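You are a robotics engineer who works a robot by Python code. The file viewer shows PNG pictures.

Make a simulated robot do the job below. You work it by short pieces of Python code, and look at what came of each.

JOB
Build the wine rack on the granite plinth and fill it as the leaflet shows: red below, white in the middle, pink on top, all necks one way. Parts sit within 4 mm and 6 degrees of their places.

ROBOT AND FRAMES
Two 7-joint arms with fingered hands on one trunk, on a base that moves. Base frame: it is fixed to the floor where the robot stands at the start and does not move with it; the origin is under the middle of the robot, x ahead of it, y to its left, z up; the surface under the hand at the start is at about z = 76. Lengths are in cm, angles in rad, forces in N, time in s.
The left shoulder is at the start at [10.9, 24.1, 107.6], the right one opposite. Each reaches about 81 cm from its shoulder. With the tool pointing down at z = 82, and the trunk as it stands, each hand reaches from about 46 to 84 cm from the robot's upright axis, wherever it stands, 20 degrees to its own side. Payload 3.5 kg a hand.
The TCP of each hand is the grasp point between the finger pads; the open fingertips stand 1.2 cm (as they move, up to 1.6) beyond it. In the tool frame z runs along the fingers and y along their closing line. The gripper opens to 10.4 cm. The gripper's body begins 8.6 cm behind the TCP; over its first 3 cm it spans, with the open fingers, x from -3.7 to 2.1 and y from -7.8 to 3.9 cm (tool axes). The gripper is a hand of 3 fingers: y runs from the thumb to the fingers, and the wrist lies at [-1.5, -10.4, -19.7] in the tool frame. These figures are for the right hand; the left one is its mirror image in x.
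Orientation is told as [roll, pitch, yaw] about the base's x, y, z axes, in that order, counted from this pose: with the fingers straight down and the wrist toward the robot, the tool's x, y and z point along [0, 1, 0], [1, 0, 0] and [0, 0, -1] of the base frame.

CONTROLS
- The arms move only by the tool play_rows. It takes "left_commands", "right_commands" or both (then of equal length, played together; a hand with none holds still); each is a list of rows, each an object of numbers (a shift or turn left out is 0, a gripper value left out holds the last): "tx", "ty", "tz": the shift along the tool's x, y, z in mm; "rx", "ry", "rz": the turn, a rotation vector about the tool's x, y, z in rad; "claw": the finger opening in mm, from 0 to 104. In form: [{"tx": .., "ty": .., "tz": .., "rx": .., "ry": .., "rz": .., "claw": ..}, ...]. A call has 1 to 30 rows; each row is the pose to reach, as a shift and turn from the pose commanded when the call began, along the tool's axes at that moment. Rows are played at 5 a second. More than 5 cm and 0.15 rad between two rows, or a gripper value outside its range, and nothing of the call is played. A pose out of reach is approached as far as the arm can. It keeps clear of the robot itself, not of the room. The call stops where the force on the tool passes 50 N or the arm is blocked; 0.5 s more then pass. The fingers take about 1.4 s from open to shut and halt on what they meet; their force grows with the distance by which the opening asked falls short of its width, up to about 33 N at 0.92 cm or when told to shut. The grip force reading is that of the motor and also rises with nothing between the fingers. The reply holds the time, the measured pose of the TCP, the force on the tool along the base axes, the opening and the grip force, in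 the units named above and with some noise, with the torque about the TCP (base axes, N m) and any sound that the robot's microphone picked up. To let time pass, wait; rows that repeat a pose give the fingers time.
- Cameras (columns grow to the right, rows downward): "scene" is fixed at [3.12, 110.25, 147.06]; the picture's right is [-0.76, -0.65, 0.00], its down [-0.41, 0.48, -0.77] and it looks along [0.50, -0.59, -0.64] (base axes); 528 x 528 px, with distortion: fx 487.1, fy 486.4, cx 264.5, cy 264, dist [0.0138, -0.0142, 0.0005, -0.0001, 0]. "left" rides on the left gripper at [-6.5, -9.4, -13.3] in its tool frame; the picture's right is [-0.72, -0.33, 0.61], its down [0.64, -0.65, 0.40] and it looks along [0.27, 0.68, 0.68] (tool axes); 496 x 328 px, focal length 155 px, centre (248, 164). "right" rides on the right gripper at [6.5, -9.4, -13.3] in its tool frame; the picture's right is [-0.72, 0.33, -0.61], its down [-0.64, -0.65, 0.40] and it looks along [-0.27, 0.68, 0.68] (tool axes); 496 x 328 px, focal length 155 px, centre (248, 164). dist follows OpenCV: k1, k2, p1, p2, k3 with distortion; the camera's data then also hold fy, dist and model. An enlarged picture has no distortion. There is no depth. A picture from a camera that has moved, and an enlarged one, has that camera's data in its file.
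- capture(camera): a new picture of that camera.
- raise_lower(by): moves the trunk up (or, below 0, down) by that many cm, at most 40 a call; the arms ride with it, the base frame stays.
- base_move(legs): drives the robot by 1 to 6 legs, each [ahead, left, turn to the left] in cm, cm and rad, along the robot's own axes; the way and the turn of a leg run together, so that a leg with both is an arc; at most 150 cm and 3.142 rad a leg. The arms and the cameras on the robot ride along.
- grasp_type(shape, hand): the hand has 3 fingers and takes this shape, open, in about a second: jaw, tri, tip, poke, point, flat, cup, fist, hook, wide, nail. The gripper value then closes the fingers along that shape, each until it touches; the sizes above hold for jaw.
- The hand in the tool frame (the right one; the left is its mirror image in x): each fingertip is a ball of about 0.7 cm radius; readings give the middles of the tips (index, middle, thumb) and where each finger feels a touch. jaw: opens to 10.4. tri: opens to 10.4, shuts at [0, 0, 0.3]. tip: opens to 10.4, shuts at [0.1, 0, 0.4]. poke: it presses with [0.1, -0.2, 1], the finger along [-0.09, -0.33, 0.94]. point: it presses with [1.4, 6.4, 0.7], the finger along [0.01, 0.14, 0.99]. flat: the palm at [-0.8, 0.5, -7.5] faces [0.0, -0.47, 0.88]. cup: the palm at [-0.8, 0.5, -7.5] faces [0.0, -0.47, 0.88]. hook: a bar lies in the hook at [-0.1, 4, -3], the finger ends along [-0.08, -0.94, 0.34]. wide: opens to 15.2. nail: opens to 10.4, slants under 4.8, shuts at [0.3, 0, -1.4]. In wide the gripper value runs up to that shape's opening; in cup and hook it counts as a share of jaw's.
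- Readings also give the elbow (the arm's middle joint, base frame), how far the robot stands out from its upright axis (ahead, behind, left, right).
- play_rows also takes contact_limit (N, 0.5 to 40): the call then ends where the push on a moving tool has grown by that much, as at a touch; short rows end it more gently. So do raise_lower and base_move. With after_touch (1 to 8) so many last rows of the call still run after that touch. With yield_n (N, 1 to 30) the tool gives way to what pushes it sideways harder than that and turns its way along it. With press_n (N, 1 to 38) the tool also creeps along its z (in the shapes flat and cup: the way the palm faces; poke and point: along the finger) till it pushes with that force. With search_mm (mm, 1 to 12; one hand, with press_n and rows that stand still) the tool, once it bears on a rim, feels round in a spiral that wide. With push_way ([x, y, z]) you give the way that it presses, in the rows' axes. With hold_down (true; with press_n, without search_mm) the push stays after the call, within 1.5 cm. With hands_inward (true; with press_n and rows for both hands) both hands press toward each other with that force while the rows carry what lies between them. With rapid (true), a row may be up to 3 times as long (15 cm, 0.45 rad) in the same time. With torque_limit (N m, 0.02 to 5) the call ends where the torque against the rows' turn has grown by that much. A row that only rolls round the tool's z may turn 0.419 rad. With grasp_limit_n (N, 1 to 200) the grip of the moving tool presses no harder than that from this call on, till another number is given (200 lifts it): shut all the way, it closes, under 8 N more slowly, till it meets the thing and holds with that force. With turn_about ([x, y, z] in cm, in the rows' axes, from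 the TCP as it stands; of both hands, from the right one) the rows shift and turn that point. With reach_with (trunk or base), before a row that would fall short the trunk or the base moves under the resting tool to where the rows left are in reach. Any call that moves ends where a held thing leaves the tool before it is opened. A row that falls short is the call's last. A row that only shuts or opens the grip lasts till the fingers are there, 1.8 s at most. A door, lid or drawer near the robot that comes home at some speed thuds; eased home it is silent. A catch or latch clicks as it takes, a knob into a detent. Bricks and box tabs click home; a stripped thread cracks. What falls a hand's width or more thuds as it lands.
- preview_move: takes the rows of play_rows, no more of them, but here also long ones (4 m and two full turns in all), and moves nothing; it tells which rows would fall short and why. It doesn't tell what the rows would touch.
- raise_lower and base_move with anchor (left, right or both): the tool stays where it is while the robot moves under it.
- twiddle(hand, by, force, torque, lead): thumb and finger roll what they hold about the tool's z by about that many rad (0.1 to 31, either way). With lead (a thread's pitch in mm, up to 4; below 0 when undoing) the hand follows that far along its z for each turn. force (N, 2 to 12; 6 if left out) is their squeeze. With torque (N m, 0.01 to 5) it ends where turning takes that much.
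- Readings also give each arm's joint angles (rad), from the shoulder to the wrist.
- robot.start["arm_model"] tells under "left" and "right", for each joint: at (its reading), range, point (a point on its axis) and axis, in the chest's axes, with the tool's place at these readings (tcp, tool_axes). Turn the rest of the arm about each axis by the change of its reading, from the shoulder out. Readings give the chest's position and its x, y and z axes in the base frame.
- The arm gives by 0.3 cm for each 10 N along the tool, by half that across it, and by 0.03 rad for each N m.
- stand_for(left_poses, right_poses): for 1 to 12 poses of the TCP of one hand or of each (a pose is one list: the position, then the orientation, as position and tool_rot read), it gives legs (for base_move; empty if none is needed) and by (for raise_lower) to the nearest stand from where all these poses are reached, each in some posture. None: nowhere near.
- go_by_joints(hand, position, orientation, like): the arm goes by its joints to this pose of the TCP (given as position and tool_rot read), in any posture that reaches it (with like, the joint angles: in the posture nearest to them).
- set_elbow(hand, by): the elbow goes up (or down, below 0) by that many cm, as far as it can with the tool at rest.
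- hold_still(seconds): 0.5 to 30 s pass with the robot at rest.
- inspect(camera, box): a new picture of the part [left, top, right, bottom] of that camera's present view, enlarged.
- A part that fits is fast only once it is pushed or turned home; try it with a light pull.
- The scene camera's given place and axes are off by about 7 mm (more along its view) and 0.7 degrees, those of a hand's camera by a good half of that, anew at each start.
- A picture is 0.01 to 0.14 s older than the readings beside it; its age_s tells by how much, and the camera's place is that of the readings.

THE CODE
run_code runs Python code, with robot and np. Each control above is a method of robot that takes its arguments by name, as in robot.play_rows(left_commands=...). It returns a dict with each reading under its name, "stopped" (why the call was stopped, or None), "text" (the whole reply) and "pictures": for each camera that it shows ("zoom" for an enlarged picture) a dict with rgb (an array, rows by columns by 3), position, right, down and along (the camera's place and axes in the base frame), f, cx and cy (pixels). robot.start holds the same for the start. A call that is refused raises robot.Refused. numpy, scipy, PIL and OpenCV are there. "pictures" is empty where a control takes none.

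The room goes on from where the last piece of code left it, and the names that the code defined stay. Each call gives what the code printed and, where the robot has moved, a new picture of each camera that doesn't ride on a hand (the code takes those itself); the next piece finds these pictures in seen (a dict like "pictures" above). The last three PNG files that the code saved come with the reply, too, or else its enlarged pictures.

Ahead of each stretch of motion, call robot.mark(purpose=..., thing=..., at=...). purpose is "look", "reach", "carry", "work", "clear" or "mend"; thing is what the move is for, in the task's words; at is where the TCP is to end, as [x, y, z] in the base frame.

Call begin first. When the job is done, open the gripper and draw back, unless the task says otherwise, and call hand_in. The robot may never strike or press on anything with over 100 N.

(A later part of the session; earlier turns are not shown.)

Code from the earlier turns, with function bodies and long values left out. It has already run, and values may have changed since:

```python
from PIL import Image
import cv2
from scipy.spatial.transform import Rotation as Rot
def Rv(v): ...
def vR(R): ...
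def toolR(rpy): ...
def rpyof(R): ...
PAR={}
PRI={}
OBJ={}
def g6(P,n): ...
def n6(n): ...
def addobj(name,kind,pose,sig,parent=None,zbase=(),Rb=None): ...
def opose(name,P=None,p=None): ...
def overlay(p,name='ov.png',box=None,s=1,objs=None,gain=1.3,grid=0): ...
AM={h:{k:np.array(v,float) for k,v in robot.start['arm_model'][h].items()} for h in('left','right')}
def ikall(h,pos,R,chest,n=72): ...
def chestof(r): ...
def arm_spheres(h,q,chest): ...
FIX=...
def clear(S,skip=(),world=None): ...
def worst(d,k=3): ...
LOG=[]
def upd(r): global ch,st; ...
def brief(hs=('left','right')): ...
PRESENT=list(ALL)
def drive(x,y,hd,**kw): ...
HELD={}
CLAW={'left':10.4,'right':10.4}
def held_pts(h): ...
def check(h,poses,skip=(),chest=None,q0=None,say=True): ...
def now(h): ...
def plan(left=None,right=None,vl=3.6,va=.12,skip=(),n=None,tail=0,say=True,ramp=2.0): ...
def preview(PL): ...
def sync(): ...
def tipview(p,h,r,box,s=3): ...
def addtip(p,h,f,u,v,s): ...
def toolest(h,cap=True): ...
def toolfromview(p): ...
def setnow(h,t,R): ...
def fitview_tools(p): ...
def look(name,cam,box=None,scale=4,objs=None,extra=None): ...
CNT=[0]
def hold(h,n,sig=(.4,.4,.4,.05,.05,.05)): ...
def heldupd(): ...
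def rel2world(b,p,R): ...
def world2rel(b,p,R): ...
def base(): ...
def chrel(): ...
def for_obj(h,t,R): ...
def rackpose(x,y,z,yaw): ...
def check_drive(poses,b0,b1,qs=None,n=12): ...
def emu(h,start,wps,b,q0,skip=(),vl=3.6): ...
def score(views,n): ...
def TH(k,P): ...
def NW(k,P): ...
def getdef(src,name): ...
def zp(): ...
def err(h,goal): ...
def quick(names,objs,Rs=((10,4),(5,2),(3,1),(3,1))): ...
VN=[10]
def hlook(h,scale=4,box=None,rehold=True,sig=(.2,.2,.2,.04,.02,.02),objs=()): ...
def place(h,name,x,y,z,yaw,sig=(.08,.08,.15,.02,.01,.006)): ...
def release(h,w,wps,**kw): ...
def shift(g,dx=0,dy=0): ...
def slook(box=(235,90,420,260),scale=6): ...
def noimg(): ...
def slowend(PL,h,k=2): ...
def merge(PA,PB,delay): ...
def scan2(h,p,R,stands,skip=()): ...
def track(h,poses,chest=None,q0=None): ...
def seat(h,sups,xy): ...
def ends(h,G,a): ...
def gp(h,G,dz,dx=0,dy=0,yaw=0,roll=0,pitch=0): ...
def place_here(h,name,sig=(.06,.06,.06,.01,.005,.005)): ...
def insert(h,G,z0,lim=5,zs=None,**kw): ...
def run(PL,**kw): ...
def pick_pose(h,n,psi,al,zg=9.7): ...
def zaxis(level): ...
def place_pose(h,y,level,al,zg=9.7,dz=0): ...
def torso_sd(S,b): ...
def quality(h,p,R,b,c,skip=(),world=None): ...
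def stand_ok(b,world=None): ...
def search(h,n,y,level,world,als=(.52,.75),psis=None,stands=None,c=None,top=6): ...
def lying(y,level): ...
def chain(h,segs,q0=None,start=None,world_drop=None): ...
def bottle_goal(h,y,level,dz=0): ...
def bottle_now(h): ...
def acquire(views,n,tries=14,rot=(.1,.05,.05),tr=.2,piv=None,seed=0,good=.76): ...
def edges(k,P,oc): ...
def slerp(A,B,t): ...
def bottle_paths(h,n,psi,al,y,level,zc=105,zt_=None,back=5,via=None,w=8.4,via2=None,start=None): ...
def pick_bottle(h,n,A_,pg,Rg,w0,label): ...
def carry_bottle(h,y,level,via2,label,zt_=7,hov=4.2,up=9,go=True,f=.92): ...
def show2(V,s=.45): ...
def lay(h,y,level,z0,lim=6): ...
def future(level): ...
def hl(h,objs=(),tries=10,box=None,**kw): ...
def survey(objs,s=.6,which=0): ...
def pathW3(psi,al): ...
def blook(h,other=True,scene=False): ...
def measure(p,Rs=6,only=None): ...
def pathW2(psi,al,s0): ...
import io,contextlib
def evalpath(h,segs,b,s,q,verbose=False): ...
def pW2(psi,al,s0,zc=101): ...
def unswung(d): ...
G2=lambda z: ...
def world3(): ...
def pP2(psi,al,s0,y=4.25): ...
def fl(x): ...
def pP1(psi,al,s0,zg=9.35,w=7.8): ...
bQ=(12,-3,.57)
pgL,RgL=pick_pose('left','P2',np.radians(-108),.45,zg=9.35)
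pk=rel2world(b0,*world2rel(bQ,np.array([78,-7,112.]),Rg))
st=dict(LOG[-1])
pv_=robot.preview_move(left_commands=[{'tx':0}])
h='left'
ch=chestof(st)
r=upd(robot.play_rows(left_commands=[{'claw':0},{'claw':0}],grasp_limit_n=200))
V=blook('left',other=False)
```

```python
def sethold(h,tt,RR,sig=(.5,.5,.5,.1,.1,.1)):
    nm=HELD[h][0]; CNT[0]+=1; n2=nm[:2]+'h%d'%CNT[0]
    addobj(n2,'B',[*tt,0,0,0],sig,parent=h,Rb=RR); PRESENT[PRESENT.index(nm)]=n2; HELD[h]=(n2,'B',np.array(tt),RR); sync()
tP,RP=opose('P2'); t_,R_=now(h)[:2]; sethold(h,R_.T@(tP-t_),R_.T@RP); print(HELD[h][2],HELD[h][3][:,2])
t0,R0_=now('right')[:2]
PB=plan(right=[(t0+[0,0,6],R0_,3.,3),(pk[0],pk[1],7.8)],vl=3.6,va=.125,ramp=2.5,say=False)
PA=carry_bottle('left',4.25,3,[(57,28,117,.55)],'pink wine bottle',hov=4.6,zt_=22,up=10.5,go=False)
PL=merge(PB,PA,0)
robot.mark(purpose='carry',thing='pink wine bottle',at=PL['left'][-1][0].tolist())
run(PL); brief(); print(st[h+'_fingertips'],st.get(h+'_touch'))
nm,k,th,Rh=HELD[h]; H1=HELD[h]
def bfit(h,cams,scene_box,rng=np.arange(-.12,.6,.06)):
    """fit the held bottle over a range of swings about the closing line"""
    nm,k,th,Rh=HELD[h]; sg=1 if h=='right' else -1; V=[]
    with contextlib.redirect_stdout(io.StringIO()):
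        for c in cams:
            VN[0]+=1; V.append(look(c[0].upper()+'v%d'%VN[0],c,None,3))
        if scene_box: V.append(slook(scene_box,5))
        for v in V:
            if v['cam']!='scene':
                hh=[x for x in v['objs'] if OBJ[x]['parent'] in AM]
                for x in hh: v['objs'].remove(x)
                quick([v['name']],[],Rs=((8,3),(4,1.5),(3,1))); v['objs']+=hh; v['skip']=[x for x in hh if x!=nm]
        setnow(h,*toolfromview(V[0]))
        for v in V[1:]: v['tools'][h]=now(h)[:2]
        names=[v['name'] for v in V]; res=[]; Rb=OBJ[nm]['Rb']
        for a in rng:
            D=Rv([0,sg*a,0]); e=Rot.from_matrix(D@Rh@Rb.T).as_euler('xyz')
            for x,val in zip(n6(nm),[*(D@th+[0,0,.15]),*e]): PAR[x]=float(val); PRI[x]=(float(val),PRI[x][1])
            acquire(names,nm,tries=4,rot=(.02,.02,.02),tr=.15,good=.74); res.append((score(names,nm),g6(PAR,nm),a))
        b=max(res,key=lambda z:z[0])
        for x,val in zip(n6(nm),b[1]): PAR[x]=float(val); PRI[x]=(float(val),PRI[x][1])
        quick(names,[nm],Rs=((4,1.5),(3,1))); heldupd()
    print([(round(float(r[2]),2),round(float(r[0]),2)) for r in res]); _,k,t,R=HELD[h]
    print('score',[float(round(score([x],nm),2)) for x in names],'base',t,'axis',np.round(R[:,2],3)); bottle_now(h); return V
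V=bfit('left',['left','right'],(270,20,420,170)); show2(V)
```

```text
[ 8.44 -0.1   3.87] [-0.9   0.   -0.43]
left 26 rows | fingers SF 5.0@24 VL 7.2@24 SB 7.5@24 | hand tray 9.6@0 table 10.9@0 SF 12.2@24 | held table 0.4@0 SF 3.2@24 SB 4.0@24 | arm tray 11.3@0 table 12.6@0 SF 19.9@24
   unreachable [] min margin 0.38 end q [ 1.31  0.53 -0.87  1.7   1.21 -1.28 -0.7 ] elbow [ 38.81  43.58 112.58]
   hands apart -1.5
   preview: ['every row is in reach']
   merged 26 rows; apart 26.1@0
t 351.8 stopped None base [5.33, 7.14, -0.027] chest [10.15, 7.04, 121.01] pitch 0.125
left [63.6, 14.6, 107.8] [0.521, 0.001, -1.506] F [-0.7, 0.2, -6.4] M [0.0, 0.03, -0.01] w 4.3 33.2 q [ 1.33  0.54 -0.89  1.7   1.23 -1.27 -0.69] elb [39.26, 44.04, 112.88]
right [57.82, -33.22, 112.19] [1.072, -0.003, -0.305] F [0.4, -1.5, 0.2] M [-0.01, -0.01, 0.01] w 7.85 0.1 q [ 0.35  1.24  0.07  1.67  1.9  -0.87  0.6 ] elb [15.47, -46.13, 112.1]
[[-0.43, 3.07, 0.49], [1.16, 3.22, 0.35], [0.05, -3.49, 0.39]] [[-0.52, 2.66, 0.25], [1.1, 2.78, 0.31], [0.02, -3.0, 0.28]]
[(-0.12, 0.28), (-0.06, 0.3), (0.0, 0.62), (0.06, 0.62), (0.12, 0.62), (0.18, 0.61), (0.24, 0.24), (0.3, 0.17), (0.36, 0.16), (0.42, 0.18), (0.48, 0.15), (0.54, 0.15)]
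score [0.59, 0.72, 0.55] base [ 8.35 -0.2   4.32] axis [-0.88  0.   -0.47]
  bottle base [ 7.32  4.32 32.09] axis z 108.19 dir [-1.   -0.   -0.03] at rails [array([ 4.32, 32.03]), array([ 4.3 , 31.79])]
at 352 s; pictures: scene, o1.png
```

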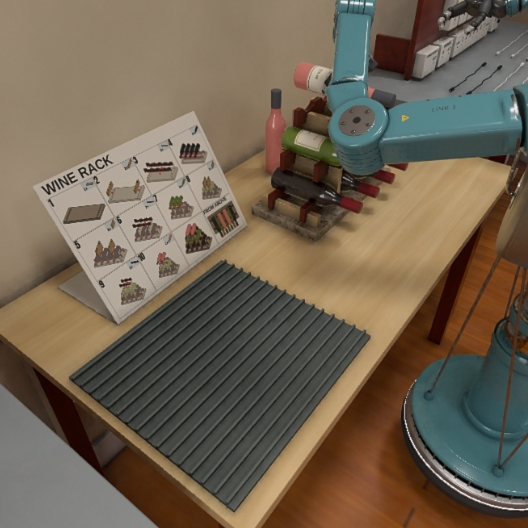

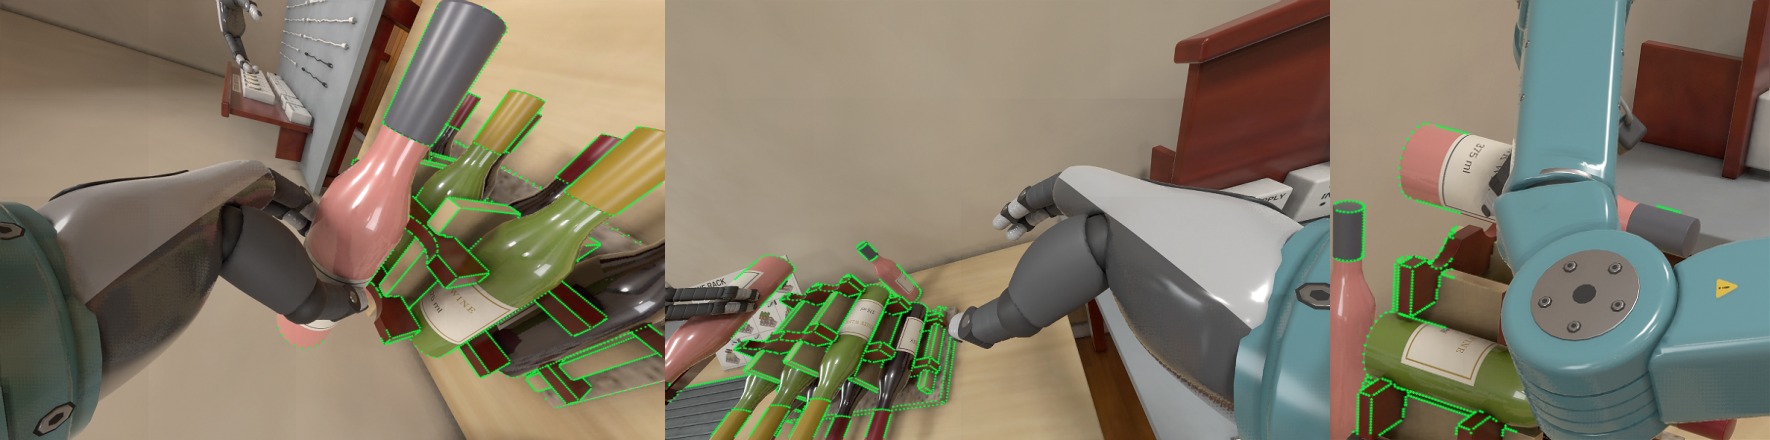

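```python
g=bottle_goal(h,4.25,3); z0=now(h)[0][2]-g[0][2]; print(g[0],z0)
zs=[z0-.5,z0-1.1,z0-1.7,z0-2.3,2.0,1.5,1.0,.55,.25,0,-.2,-.4]; a=now(h); g0=bottle_goal(h,4.25,3,z0); ps=[]
for i,z in enumerate(zs):
    p_,R_=bottle_goal(h,4.25,3,z); f=max(0,1-(i+1)/3); ps.append((p_+(a[0]-g0[0])*[1,1,0]*f,R_@Rv(vR(R_.T@a[1])*f),0))
res,_=check(h,ps)
robot.mark(purpose='carry',thing='pink wine bottle',at=g[0].tolist())
r=run({h:ps},contact_limit=6); brief([h])
hold(h,HELD[h][0],sig=(.5,.5,.5,.1,.1,.1))
V=bfit('left',['left','right'],(270,20,420,170),rng=[-.04,0,.04]); show2(V)
```

```text
[ 63.83  14.53 102.91] 4.909993122562895
left 12 rows | fingers SF 0.7@11 VL 2.9@11 VR 3.9@11 | hand SF 7.0@11 VL 8.8@11 VR 10.4@11 | held SB -1.8@11 SF -1.8@11 VL -0.0@11 | arm SF 15.6@11 VL 18.2@11 B5 19.4@11
   unreachable [] min margin 0.73 end q [ 1.25  0.55 -0.94  1.68  1.2  -1.18 -0.72] elbow [ 38.09  44.23 110.65]
STOPPED stopped in row 12 (left hand): the force on the tool changed by as much as was asked; the commanded pose now l
t 354.9 stopped stopped in row 12 (left hand): the force on the tool changed by as much as was asked; the commanded pose now lies on the row's line, as far along as the tool got base [5.33, 7.14, -0.027] chest [10.12, 7.03, 121.01] pitch 0.125
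left [63.77, 14.62, 102.99] [0.503, 0.002, -1.503] F [-1.2, 0.7, -2.8] M [0.03, -0.01, 0.05] w 4.29 33.3 q [ 1.24  0.55 -0.91  1.7   1.18 -1.2  -0.71] elb [38.14, 44.15, 110.13]
[(-0.04, 0.51), (0.0, 0.54), (0.04, 0.52)]
score [0.38, 0.65, 0.62] base [ 8.38 -0.    4.37] axis [-0.88 -0.02 -0.48]
  bottle base [ 7.32  4.06 27.08] axis z 103.18 dir [-1.    0.01  0.  ] at rails [array([ 4.1 , 27.08]), array([ 4.24, 27.08])]
at 355 s; pictures: scene, o1.png
```

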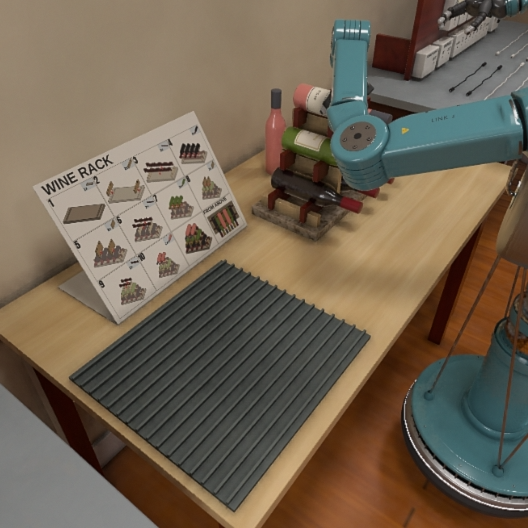

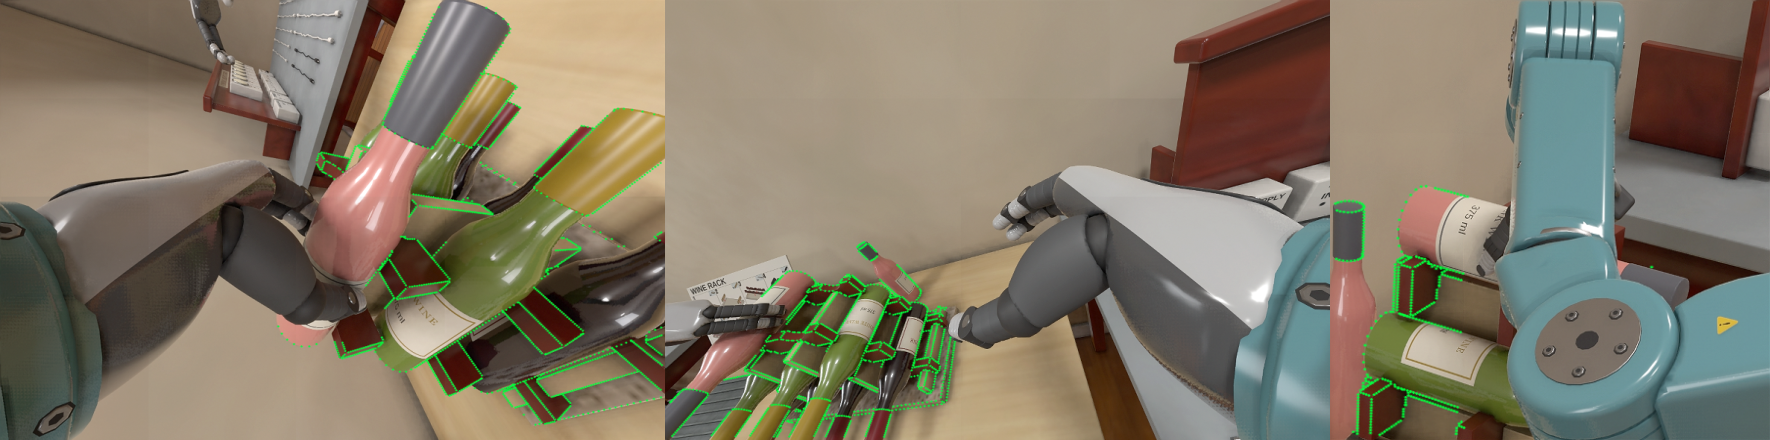

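```python
place_here('left','B8',sig=(.3,.2,.2,.02,.02,.02)); b0=base(); t0,R0_=now('left')[:2]
pk2=rel2world(b0,*world2rel(bQ,np.array([58,34,114.]),toolR([0.1,0,-.3]))); print(pk2[0],rpyof(pk2[1]))
PL=release('left',7.4,[(t0+[0,0,6],R0_,7.4,3),(pk2[0],pk2[1],7.4)],vl=3.2,va=.125,ramp=2.5); preview(PL)
qe=track('left',PL['left'])[-1][0]
check_drive({'left':PL['left'][-1],'right':(*now('right')[:2],7.8)},b0,bQ,qs={'left':qe},n=20)
print([round(check('left',[x],say=False)[0]['fingers']['B8'][0],1) for x in PL['left']])
```

```text
placed B8 [ 7.32  4.06 27.08]
[ 64.17  11.88 114.  ] [ 0.1  0.  -0.9]
left 10 rows | fingers B8 0.7@0 SF 1.6@0 VR 4.1@0 | hand B8 4.1@0 SF 8.4@0 VL 10.2@0 | arm B8 13.9@0 SF 16.9@0 VL 19.4@0
   unreachable [] min margin 0.47 end q [ 1.56  0.33 -0.89  1.42  1.17 -1.53  0.02] elbow [ 42.19  37.78 118.6 ]
   hands apart 39.1
   preview: ['every row is in reach']
  drive left B8:6.8 SF:11.4 SB:11.5 ends at [ 58.  34. 114.]
  drive right wall:12.2 SB:13.7 SF:16.9 ends at [ 78.08  -6.9  112.2 ]
[0.6, 0.7, 1.4, 3.1, 3.9, 4.4, 4.9, 5.6, 6.2, 6.7, 6.9]
at 355 s; pictures: scene
```

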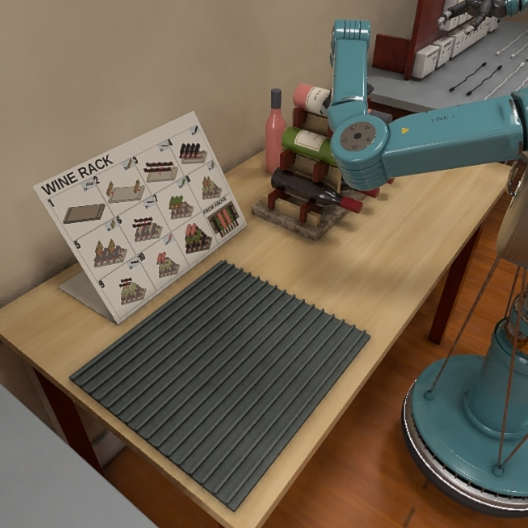

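```python
robot.mark(purpose='clear',thing='pink wine bottle',at=pk2[0].tolist())
run(PL); brief(['left']); assert not st['stopped']
robot.mark(purpose='reach',thing='pink wine bottle',at=[84.9,9.7,85.5])
drive(*bQ); brief()
pr=hl('right',objs=['P1','B8'],box=(0,0,496,328)); pl=hl('left',objs=['P1','B8'])
tp,Rp=opose('plinth'); t,R=opose('B8'); print(Rp.T@(t-tp),Rp.T@R[:,2],opose('P1')[0])
overlay(pr,'o1.png',s=.6); overlay(pl,'o2.png',s=.5)
```

```text
t 358.2 stopped None base [5.33, 7.14, -0.027] chest [10.1, 7.01, 121.02] pitch 0.124
left [64.1, 11.9, 114.07] [0.101, 0.0, -0.9] F [-0.4, 0.0, 0.6] M [0.04, 0.03, 0.03] w 7.59 0.0 q [ 1.55  0.32 -0.87  1.42  1.16 -1.55  0.01] elb [42.33, 37.73, 118.21]
t 360.4 stopped None base [12.07, -2.9, 0.587] chest [15.82, -0.23, 121.0] pitch 0.124
left [57.35, 34.72, 114.08] [0.105, -0.001, -0.291] F [0.3, 0.1, 0.3] M [-0.03, 0.0, -0.04] w 7.59 0.1 q [ 1.55  0.33 -0.87  1.43  1.16 -1.55  0.01] elb [24.74, 43.29, 118.35]
right [77.99, -5.83, 112.13] [1.071, -0.005, 0.306] F [-0.3, 0.5, 0.4] M [0.02, -0.02, -0.04] w 7.85 0.0 q [ 0.35  1.25  0.07  1.67  1.9  -0.87  0.6 ] elb [50.9, -40.71, 112.32]
  view corr [ 0.2 -1.   0.6 -1.5 -0.7  3. ]
  view corr [-0.5 -0.3 -0.1 -2.4  0.5 -2.2]
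[ 7.49  4.13 26.89] [-1.   -0.02 -0.  ] [84.9   9.72 76.1 ]
at 360 s; pictures: scene, o1.png, o2.png
```

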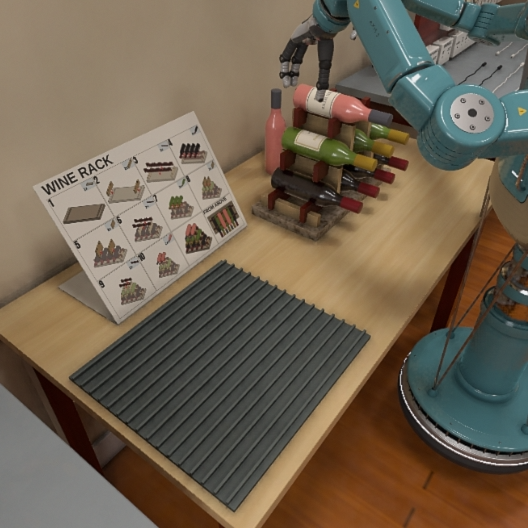

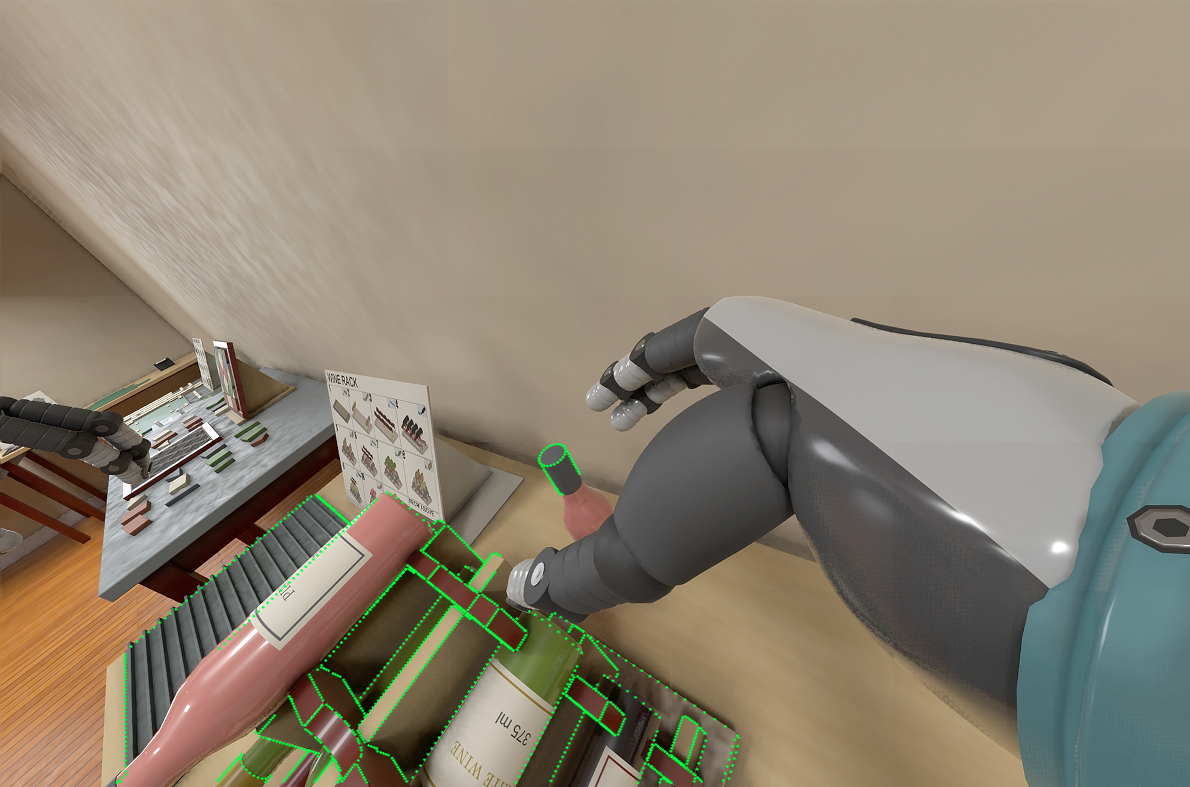

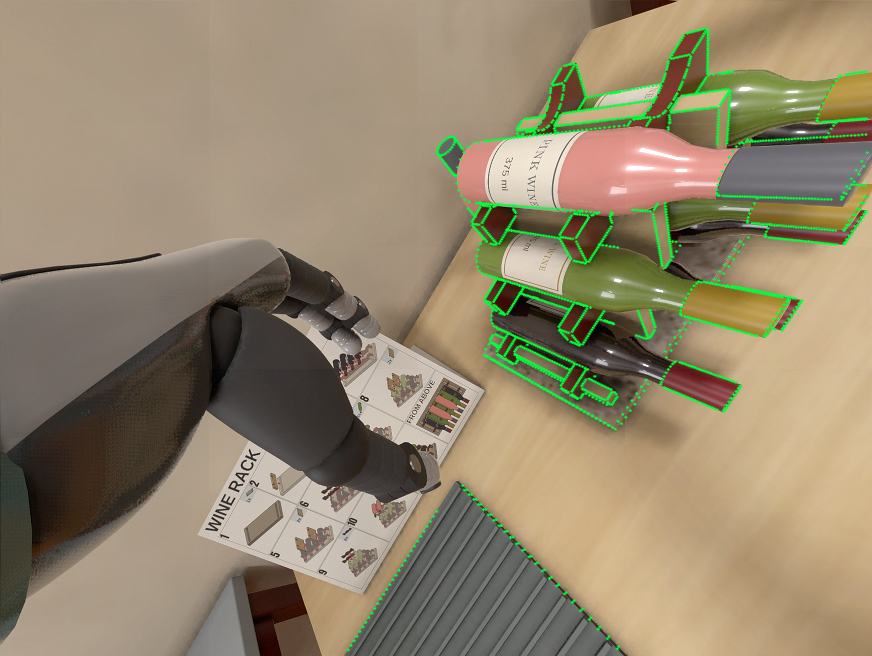

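```python
h='right'; s=(*now(h)[:2],CLAW[h])
for psi in (106,108,110):
    A_,B_,pg,Rg=pP1(psi,.5,s); print(psi)
    o,_,_=evalpath(h,[(A_,['P1'],None),(B_,['SB','SF'],'P1')],base(),s,np.array(st['right_joint angles'])); [print('   ',fl(x)) for x in o]
# rear edge of the table in the right picture
print([k for k in pr if k not in('meas',)])
c=robot.capture(camera='right')['pictures']['right']
im=cv2.resize(c['rgb'],None,fx=3,fy=3,interpolation=cv2.INTER_CUBIC).copy()
def prj(c,X):
    d=np.asarray(X)-np.array(c['position']); z=d@np.array(c['along']); return np.array([c['cx']+c['f']*(d@np.array(c['right']))/z,c['cy']+c['f']*(d@np.array(c['down']))/z])
ct,ht,Rt_=FIX['table']
for y in np.arange(-40,30,2.):
    for off,col in((0,(0,255,0)),(-3,(255,0,0))):
        q=prj(c,ct+Rt_@[ht[0]+off,y,1.9])*3; cv2.circle(im,(int(q[0]),int(q[1])),2,col,-1)
Image.fromarray(im[400:,500:1400]).save('o1.png')
```

```text
106
    {'n': 11, 'dq': 0.13, 'torso': 21.2, 'mg': 0.63, 'q6': 0.75, 'elb': 102, 'fingers': 'wall 3.7', 'hand': 'B7 2.7', 'arm': 'MB 4.9'}
    {'n': 25, 'dq': 0.18, 'torso': 18.9, 'mg': 0.22, 'q6': 0.73, 'elb': 102, 'fingers': 'B8 0.6', 'hand': 'B7 3.4', 'arm': 'MB 5.5', 'held': 'VR 0.2'}
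108
    {'n': 11, 'dq': 0.13, 'torso': 21.3, 'mg': 0.54, 'q6': 0.82, 'elb': 102, 'fingers': 'wall 3.4', 'hand': 'B7 3.2', 'arm': 'MB 5.1'}
    {'n': 25, 'dq': 0.18, 'torso': 18.9, 'mg': 0.22, 'q6': 0.79, 'elb': 102, 'fingers': 'B8 0.6', 'hand': 'B7 3.8', 'arm': 'MB 5.6', 'held': 'VR 0.2'}
110
    {'n': 11, 'dq': 0.14, 'torso': 21.7, 'mg': 0.4, 'q6': 0.87, 'elb': 104, 'fingers': 'wall 3.1', 'hand': 'P1 3.3', 'arm': 'MB 5.3'}
    {'n': 25, 'dq': 0.19, 'torso': 18.9, 'mg': 0.22, 'q6': 0.83, 'elb': 103, 'fingers': 'B8 0.6', 'hand': 'B7 4.2', 'arm': 'MB 5.9', 'held': 'VR 0.2'}
['rgb', 'position', 'right', 'down', 'along', 'f', 'cx', 'cy', 'cam', 'scale', 'box', 'R', 'st', 'objs', 'tools', 'w', 'name', 'mask', 'blur']
at 360 s; pictures: o1.png
```

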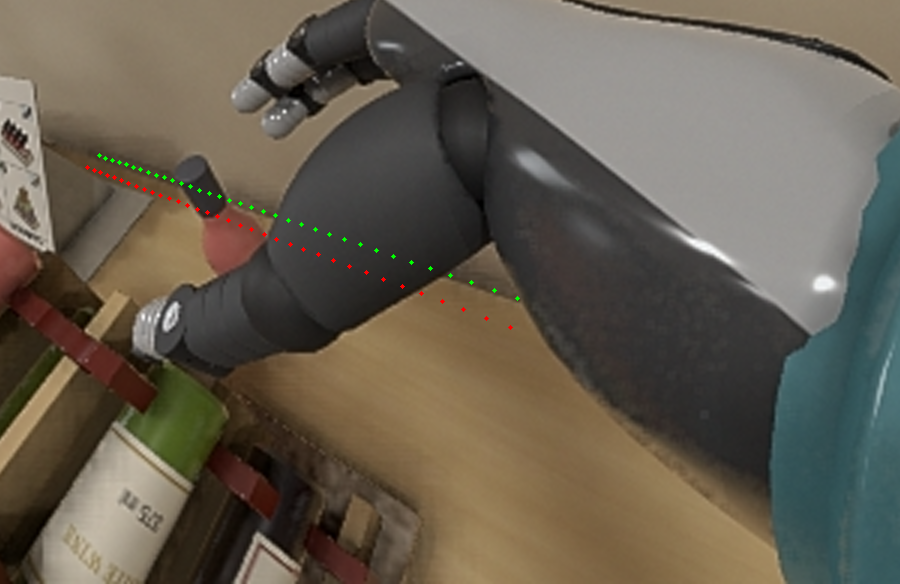

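```python
A_,B_,pg,Rg=pP1(108,.5,s)
Q,E,mg=ikall(h,pg,Rg,ch,360); ok=(mg>0)&(Q[:,5]<0)
for q,e,m in list(zip(Q[ok],E[ok],mg[ok]))[::max(1,ok.sum()//10)]: print(e,round(m,2),worst(clear(arm_spheres(h,q,ch))))
PL=plan(right=A_,vl=3.0,va=.12,ramp=2.5,tail=1); preview(PL)
print([round(check(h,[x],say=False)[0]['fingers']['P1'][0],1) for x in PL[h]])
```

```text
[ 56.44  -9.75 107.78] 0.52 MB:3.7 SF:4.8 B7:5.1
[ 57.58 -10.66 109.57] 0.13 MB:4.3 B7:5.8 SF:6.7
[ 58.97 -18.03 109.82] 0.34 MB:6.0 B4:6.7 B7:7.4
[ 57.32 -19.83 106.23] 0.01 MB:6.0 B4:6.7 B7:7.5
[ 56.17 -19.31 104.29] 0.52 MB:5.7 B4:6.7 B7:7.5
[ 55.13 -17.86 102.83] 0.52 MB:5.1 B4:6.7 B7:7.4
[ 54.39 -15.79 102.13] 0.52 MB:4.4 MF:6.3 B4:6.6
[ 54.11 -13.5  102.33] 0.52 MB:3.8 MF:4.6 B4:6.1
[ 54.35 -11.47 103.41] 0.52 MB:3.3 MF:3.8 B7:5.0
[ 55.06 -10.1  105.13] 0.5 MB:3.2 MF:4.3 B7:4.5
[ 56.09  -9.68 107.16] 0.51 MB:3.5 SF:4.5 B7:4.9
right 15 rows | fingers P1 0.9@13 wall 3.4@8 VR 5.4@10 | hand B7 3.2@13 P1 3.3@13 wall 4.9@8 | arm MB 5.1@13 B4 6.7@13 B7 7.4@13
   unreachable [] min margin 0.52 end q [ 0.89  0.45 -0.26  0.55  1.78 -0.81 -0.29] elbow [ 55.13 -17.86 102.83]
   hands apart 37.8
   preview: ['every row is in reach']
[15.4, 13.6, 11.3, 9.1, 7.3, 5.7, 4.7, 4.3, 3.6, 2.3, 1.5, 1.1, 1.0, 0.9, 0.9]
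at 360 s; pictures: scene
```

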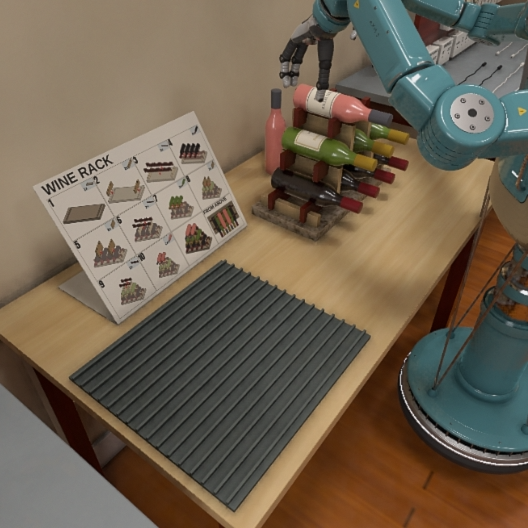

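```python
robot.mark(purpose='reach',thing='pink wine bottle',at=pg.tolist())
run(PL,grasp_limit_n=200); brief([h]); e_=toolest(h)[0]-pg; print('off',e_)
if not st['stopped'] and np.abs(e_).max()<.45:
    upd(robot.play_rows(right_commands=[{'claw':0}],grasp_limit_n=200)); CLAW[h]=0.; brief([h]); print(st[h+'_fingertips'],st.get(h+'_touch'))
    setnow(h,*toolest(h)); hold(h,'P1'); heldupd()
VN[0]+=1
with contextlib.redirect_stdout(io.StringIO()): v=look('Rv%d'%VN[0],'right',None,3)
overlay(v,'o1.png',s=.7)
```

```text
t 363.8 stopped None base [12.09, -2.92, 0.587] chest [15.87, -0.26, 121.0] pitch 0.124
right [84.98, 9.68, 85.78] [1.075, -0.003, 0.314] F [-0.1, -0.5, -0.2] M [-0.05, 0.02, -0.01] w 7.85 0.0 q [ 0.87  0.45 -0.24  0.6   1.75 -0.81 -0.26] elb [54.96, -17.99, 102.67]
off [ 0.09 -0.03  0.27]
t 366.3 stopped None base [12.09, -2.91, 0.587] chest [15.86, -0.24, 121.0] pitch 0.124
right [85.02, 9.67, 85.82] [1.074, -0.004, 0.314] F [0.9, 1.8, 0.5] M [0.01, -0.04, 0.04] w 4.44 33.7 q [ 0.87  0.45 -0.24  0.59  1.75 -0.81 -0.26] elb [55.06, -17.97, 102.61]
[[0.56, 3.24, 0.36], [-1.22, 3.3, 0.43], [-0.01, -3.27, 0.36]] [[0.47, 2.77, 0.31], [-1.07, 2.78, 0.44], [0.04, -2.89, 0.31]]
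right P1h106 base [-8.46 -0.16  4.67] axis [ 0.88  0.01 -0.48]
at 366 s; pictures: scene, o1.png
```

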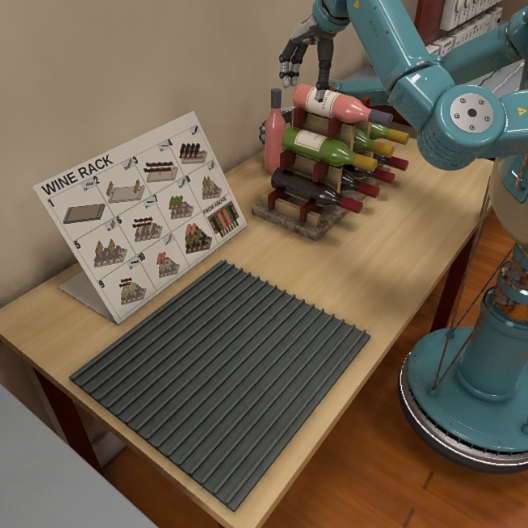

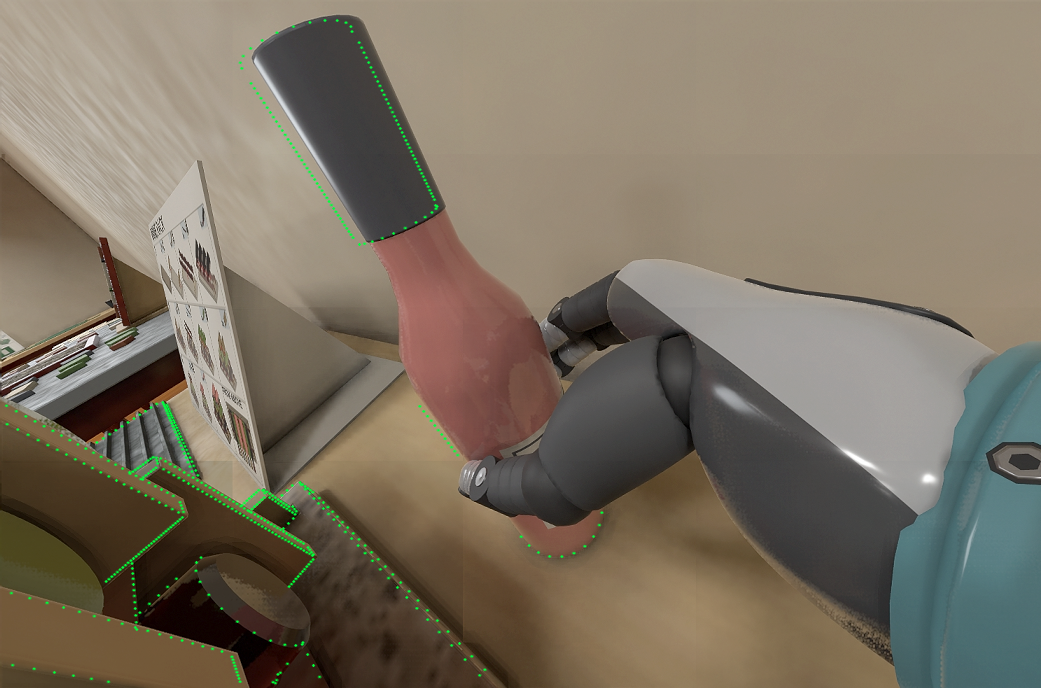

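```python
t0,R0_=now(h)[:2]; nm,k,th,Rh=HELD[h]; H1=HELD[h]
D=Rv([0,.08,0]); HELD[h]=(nm,k,D@th+[0,0,.3],D@Rh); pp,Rp=bottle_goal(h,-4.25,3); HELD[h]=H1
B_=[(t0+[0,-.5,25],R0_,0,6),(np.array([76,5,117]),slerp(R0_,Rp,.55),0,8),(pp+[0.5,-.5,11],slerp(R0_,Rp,.95),0,4),(pp+[0,0,5.5],Rp,0)]
PL=plan(right=B_,vl=3.3,va=.11,ramp=2.5,tail=1); preview(PL)
D=Rv([0,.55,0]); HELD[h]=(nm,k,D@th+[0,0,.3],D@Rh); check(h,PL[h][8:]); HELD[h]=H1
qs=track(h,PL[h]); print([round(q[2],2) for q in qs]); print(min(torso_sd(np.c_[held_pts(h)[:,:3]@R_.T+p_,held_pts(h)[:,3]],base()).min() for p_,R_,_ in PL[h]))
```

```text
right 29 rows | fingers B8 3.3@27 wall 4.8@0 VR 5.8@4 | hand B7 3.8@0 SB 5.1@0 wall 5.7@0 | held table 0.3@0 SF 4.1@27 B8 4.1@27 | arm MB 5.6@0 B4 7.6@0 B7 7.6@0
   unreachable [] min margin 0.21 end q [ 1.15  0.95 -0.71  2.31  1.04 -1.44 -0.14] elbow [ 58.28 -29.12 112.76]
   hands apart 21.4
   preview: ['every row is in reach']
right 21 rows | fingers B8 3.3@19 wall 6.0@0 SF 6.0@19 | hand wall 6.8@0 B8 10.2@19 SF 13.1@19 | held SB 0.7@19 VR 2.5@19 B8 2.9@19 | arm wall 13.0@0 SB 18.1@0 SF 19.6@0
   unreachable [] min margin 0.21 end q [ 1.12  0.93 -0.66  2.31  1.03 -1.47 -0.15] elbow [ 58.2  -28.69 111.99]
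[np.float64(0.61), np.float64(0.75), np.float64(0.88), np.float64(0.99), np.float64(1.06), np.float64(1.09), np.float64(1.11), np.float64(1.06), np.float64(1.0), np.float64(0.96), np.float64(0.92), np.float64(0.89), np.float64(0.85), np.float64(0.81), np.float64(0.77), np.float64(0.73), np.float64(0.7), np.float64(0.67), np.float64(0.65), np.float64(0.62), np.float64(0.6), np.float64(0.56), np.float64(0.48), np.float64(0.4), np.float64(0.33), np.float64(0.25), np.float64(0.22), np.float64(0.21), np.float64(0.21)]
20.371901970435985
at 366 s; pictures: scene
```

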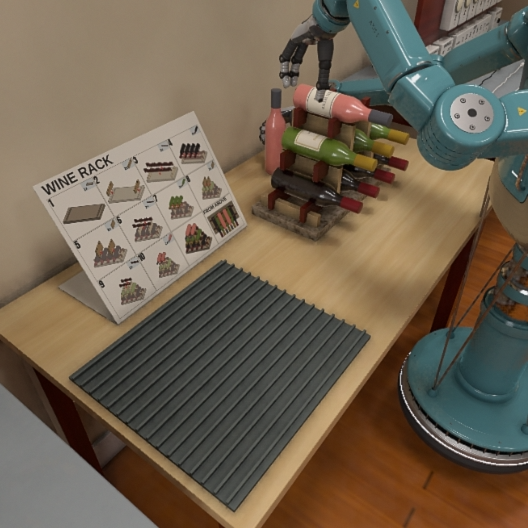

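```python
robot.mark(purpose='carry',thing='pink wine bottle',at=pp.tolist())
run(PL); brief([h]); print(st[h+'_fingertips'],st.get(h+'_touch'))
V=bfit('right',['right','left'],(270,20,420,170)); show2(V)
```

```text
t 373.1 stopped None base [12.09, -2.92, 0.587] chest [15.94, -0.42, 121.11] pitch 0.125
right [63.76, 6.33, 108.57] [-0.571, 0.003, 1.64] F [0.0, 0.3, -6.2] M [0.02, 0.04, -0.03] w 4.25 33.2 q [ 1.22  0.98 -0.81  2.31  1.04 -1.4  -0.09] elb [58.4, -29.75, 113.96]
[[0.67, 3.07, 0.35], [-1.05, 3.22, 0.41], [-0.02, -3.42, 0.19]] [[0.74, 2.78, 0.33], [-0.98, 2.79, 0.41], [0.1, -2.93, 0.31]]
[(-0.12, 0.21), (-0.06, 0.34), (0.0, 0.36), (0.06, 0.47), (0.12, 0.59), (0.18, 0.59), (0.24, 0.59), (0.3, 0.17), (0.36, 0.23), (0.42, 0.23), (0.48, 0.24), (0.54, 0.21)]
score [0.48, 0.75, 0.76] base [-7.98 -0.04  5.56] axis [ 0.82 -0.01 -0.58]
  bottle base [ 7.1  -4.07 32.11] axis z 108.21 dir [-1.   -0.01  0.05] at rails [array([-4.1 , 32.22]), array([-4.23, 32.69])]
at 373 s; pictures: scene, o1.png
```

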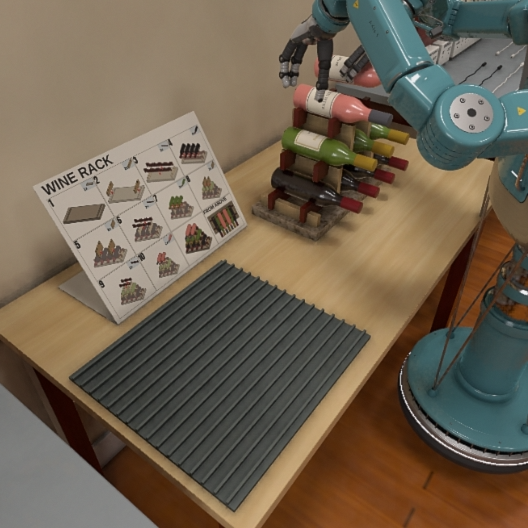

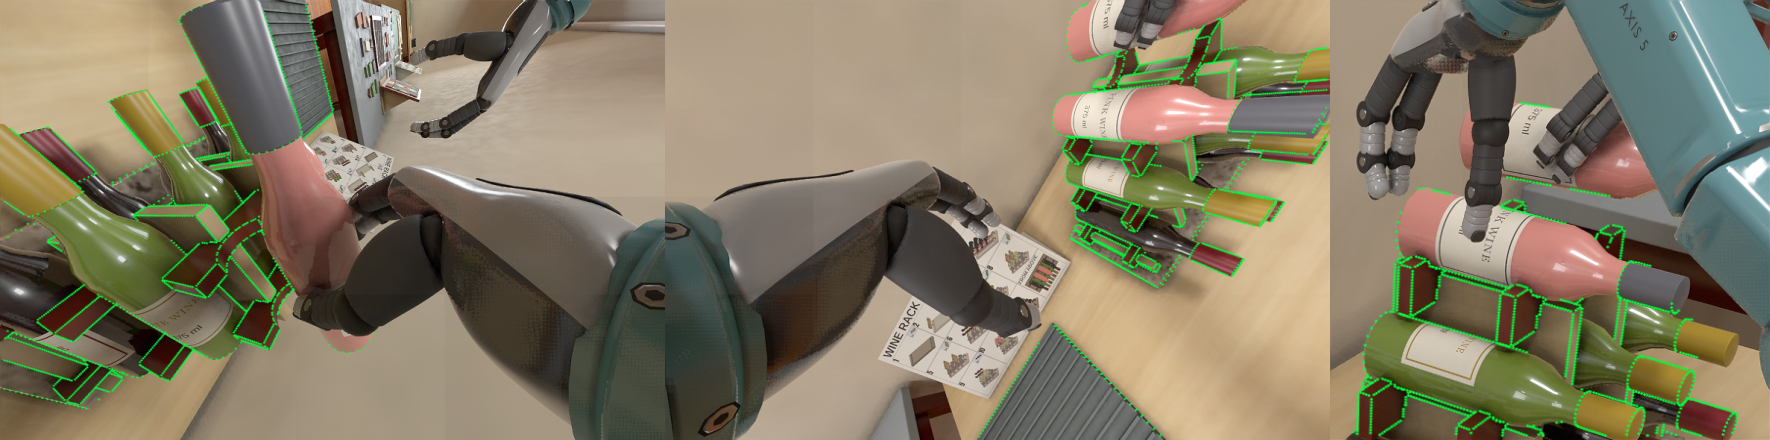

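```python
g=bottle_goal(h,-4.25,3); z0=now(h)[0][2]-g[0][2]; print(g[0],z0)
zs=[z0-.5,z0-1.1,z0-1.7,z0-2.3,z0-2.9,2.0,1.5,1.0,.55,.25,0,-.2,-.4]; a=now(h); g0=bottle_goal(h,-4.25,3,z0); ps=[]
for i,z in enumerate(zs):
    p_,R_=bottle_goal(h,-4.25,3,z); f=max(0,1-(i+1)/3); ps.append((p_+(a[0]-g0[0])*[1,1,0]*f,R_@Rv(vR(R_.T@a[1])*f),0))
res,_=check(h,[(p_,R_,4.6) for p_,R_,_ in ps])
robot.mark(purpose='carry',thing='pink wine bottle',at=g[0].tolist())
r=run({h:ps},contact_limit=6); brief([h])
hold(h,HELD[h][0],sig=(.5,.5,.5,.1,.1,.1))
V=bfit('right',['right','left'],(270,20,420,170),rng=[-.04,0,.04]); show2(V)
```

```text
[ 64.04   6.31 102.97] 5.634406098730068
right 13 rows | fingers B8 0.1@12 SF 0.5@12 VR 3.0@12 | hand B8 4.7@12 SF 6.7@12 VR 8.3@12 | held SB -1.8@12 SF -1.8@12 VR -0.1@12 | arm SF 15.3@12 VR 17.5@12 B8 17.6@12
   unreachable [] min margin 0.17 end q [ 1.09  1.04 -0.94  2.35  0.81 -1.23 -0.04] elbow [ 57.28 -31.63 112.46]
STOPPED stopped in row 13 (right hand): the force on the tool changed by as much as was asked; the commanded pose now 
t 376.7 stopped stopped in row 13 (right hand): the force on the tool changed by as much as was asked; the commanded pose now lies on the row's line, as far along as the tool got base [12.09, -2.91, 0.587] chest [15.92, -0.44, 121.11] pitch 0.125
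right [64.01, 6.31, 102.99] [-0.624, -0.002, 1.628] F [-0.7, -1.3, -4.1] M [0.0, 0.04, 0.01] w 4.25 33.5 q [ 1.06  1.02 -0.88  2.36  0.81 -1.27 -0.06] elb [57.13, -31.65, 111.73]
[(-0.04, 0.62), (0.0, 0.62), (0.04, 0.61)]
score [0.67, 0.73, 0.93] base [-8.01 -0.02  5.6 ] axis [ 0.81 -0.01 -0.58]
  bottle base [ 7.36 -4.24 27.08] axis z 103.18 dir [-1. -0. -0.] at rails [array([-4.25, 27.07]), array([-4.29, 27.05])]
at 377 s; pictures: scene, o1.png
```

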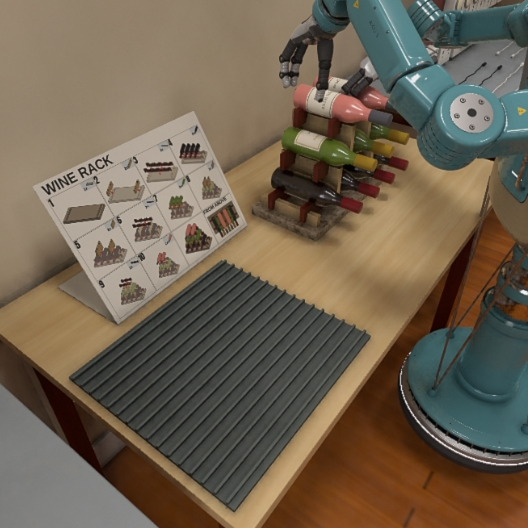

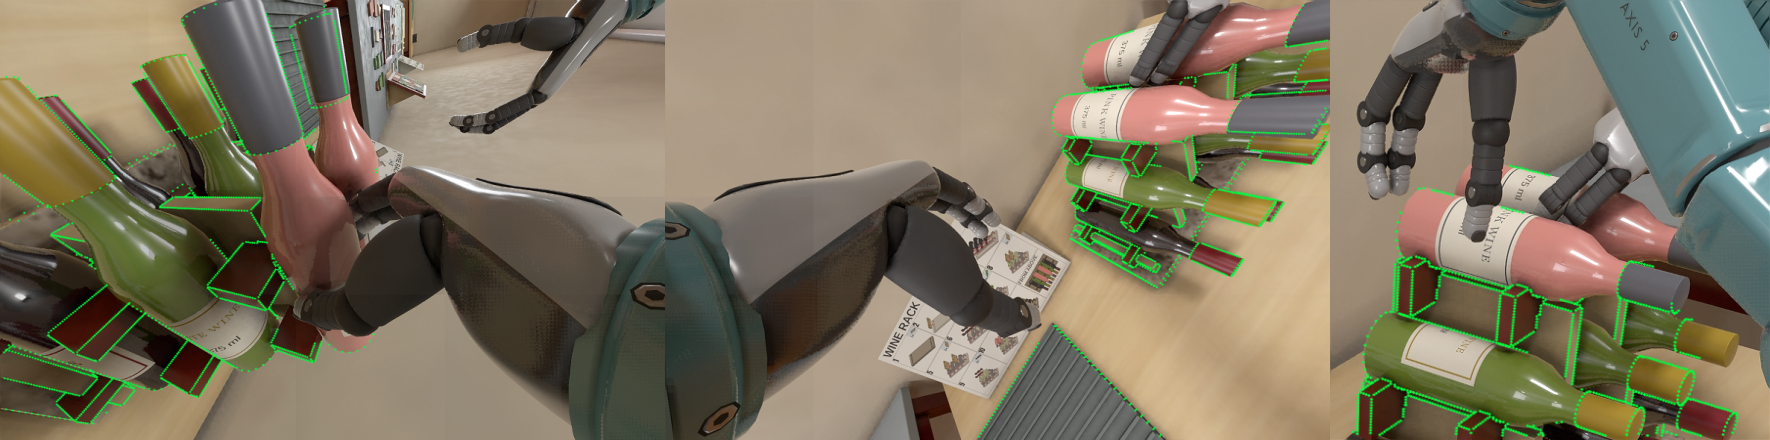

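```python
names=[v['name'] for v in V]
print(g6(PAR,'B8'),[PRI[x] for x in n6('B8')],OBJ['B8']['Rb'][:,2])
v0=g6(PAR,'B8')
for x,val in zip(n6('B8'),[7.3,4.25,27.05,0,0,0]): PAR[x]=val
with contextlib.redirect_stdout(io.StringIO()): acquire(names,'B8',tries=12,rot=(.01,.01,.01),tr=.12,good=.8)
quick(names,['B8'],Rs=((4,1.5),(3,1)))
tp,Rp=opose('plinth'); t,R=opose('B8'); print(Rp.T@(t-tp),Rp.T@R[:,2],[round(score([x],'B8'),2) for x in names]); sync()
place_here('right','B9',sig=(.3,.2,.2,.02,.02,.02))
t0,R0_=now('right')[:2]
Rf=toolR([-.3,0,1.3])
PL=release('right',6.6,[(t0+[0,-.15,6.5],R0_,6.6,3),(np.array([62,-12,115]),Rf,8.)],vl=3.2,va=.125,ramp=2.5); preview(PL)
print([round(check('right',[x],say=False)[0]['fingers']['B9'][0],1) for x in PL['right']])
show2(V)
```

```text
[ 7.49  4.13 26.89 -0.   -0.    0.03] [(7.320250140104733, 0.3), (4.061303170884812, 0.2), (27.075624762388756, 0.2), (0.0, 0.02), (0.0, 0.02), (0.0, 0.02)] [-1.    0.01  0.  ]
fit B8 0.63
[ 7.28  4.18 26.99] [-1.  0.  0.] [np.float64(0.64), np.float64(0.66), np.float64(0.57)]
  placed B9 [ 7.36 -4.24 27.08]
right 10 rows | fingers B9 0.4@0 B8 0.6@0 SF 1.6@0 | hand B9 3.7@0 B8 6.0@0 SF 8.2@0 | arm B9 13.6@0 SF 16.7@0 B8 18.8@0
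   unreachable [] min margin 0.11 end q [ 1.21  1.74 -0.56  2.35  1.76 -1.23 -0.08] elbow [ 45.8  -45.49 124.6 ]
   hands apart 20.2
   preview: ['every row is in reach']
[0.3, 0.4, 1.2, 2.7, 3.3, 4.6, 6.6, 9.0, 11.5, 13.3, 13.9]
at 377 s; pictures: scene, o1.png
```

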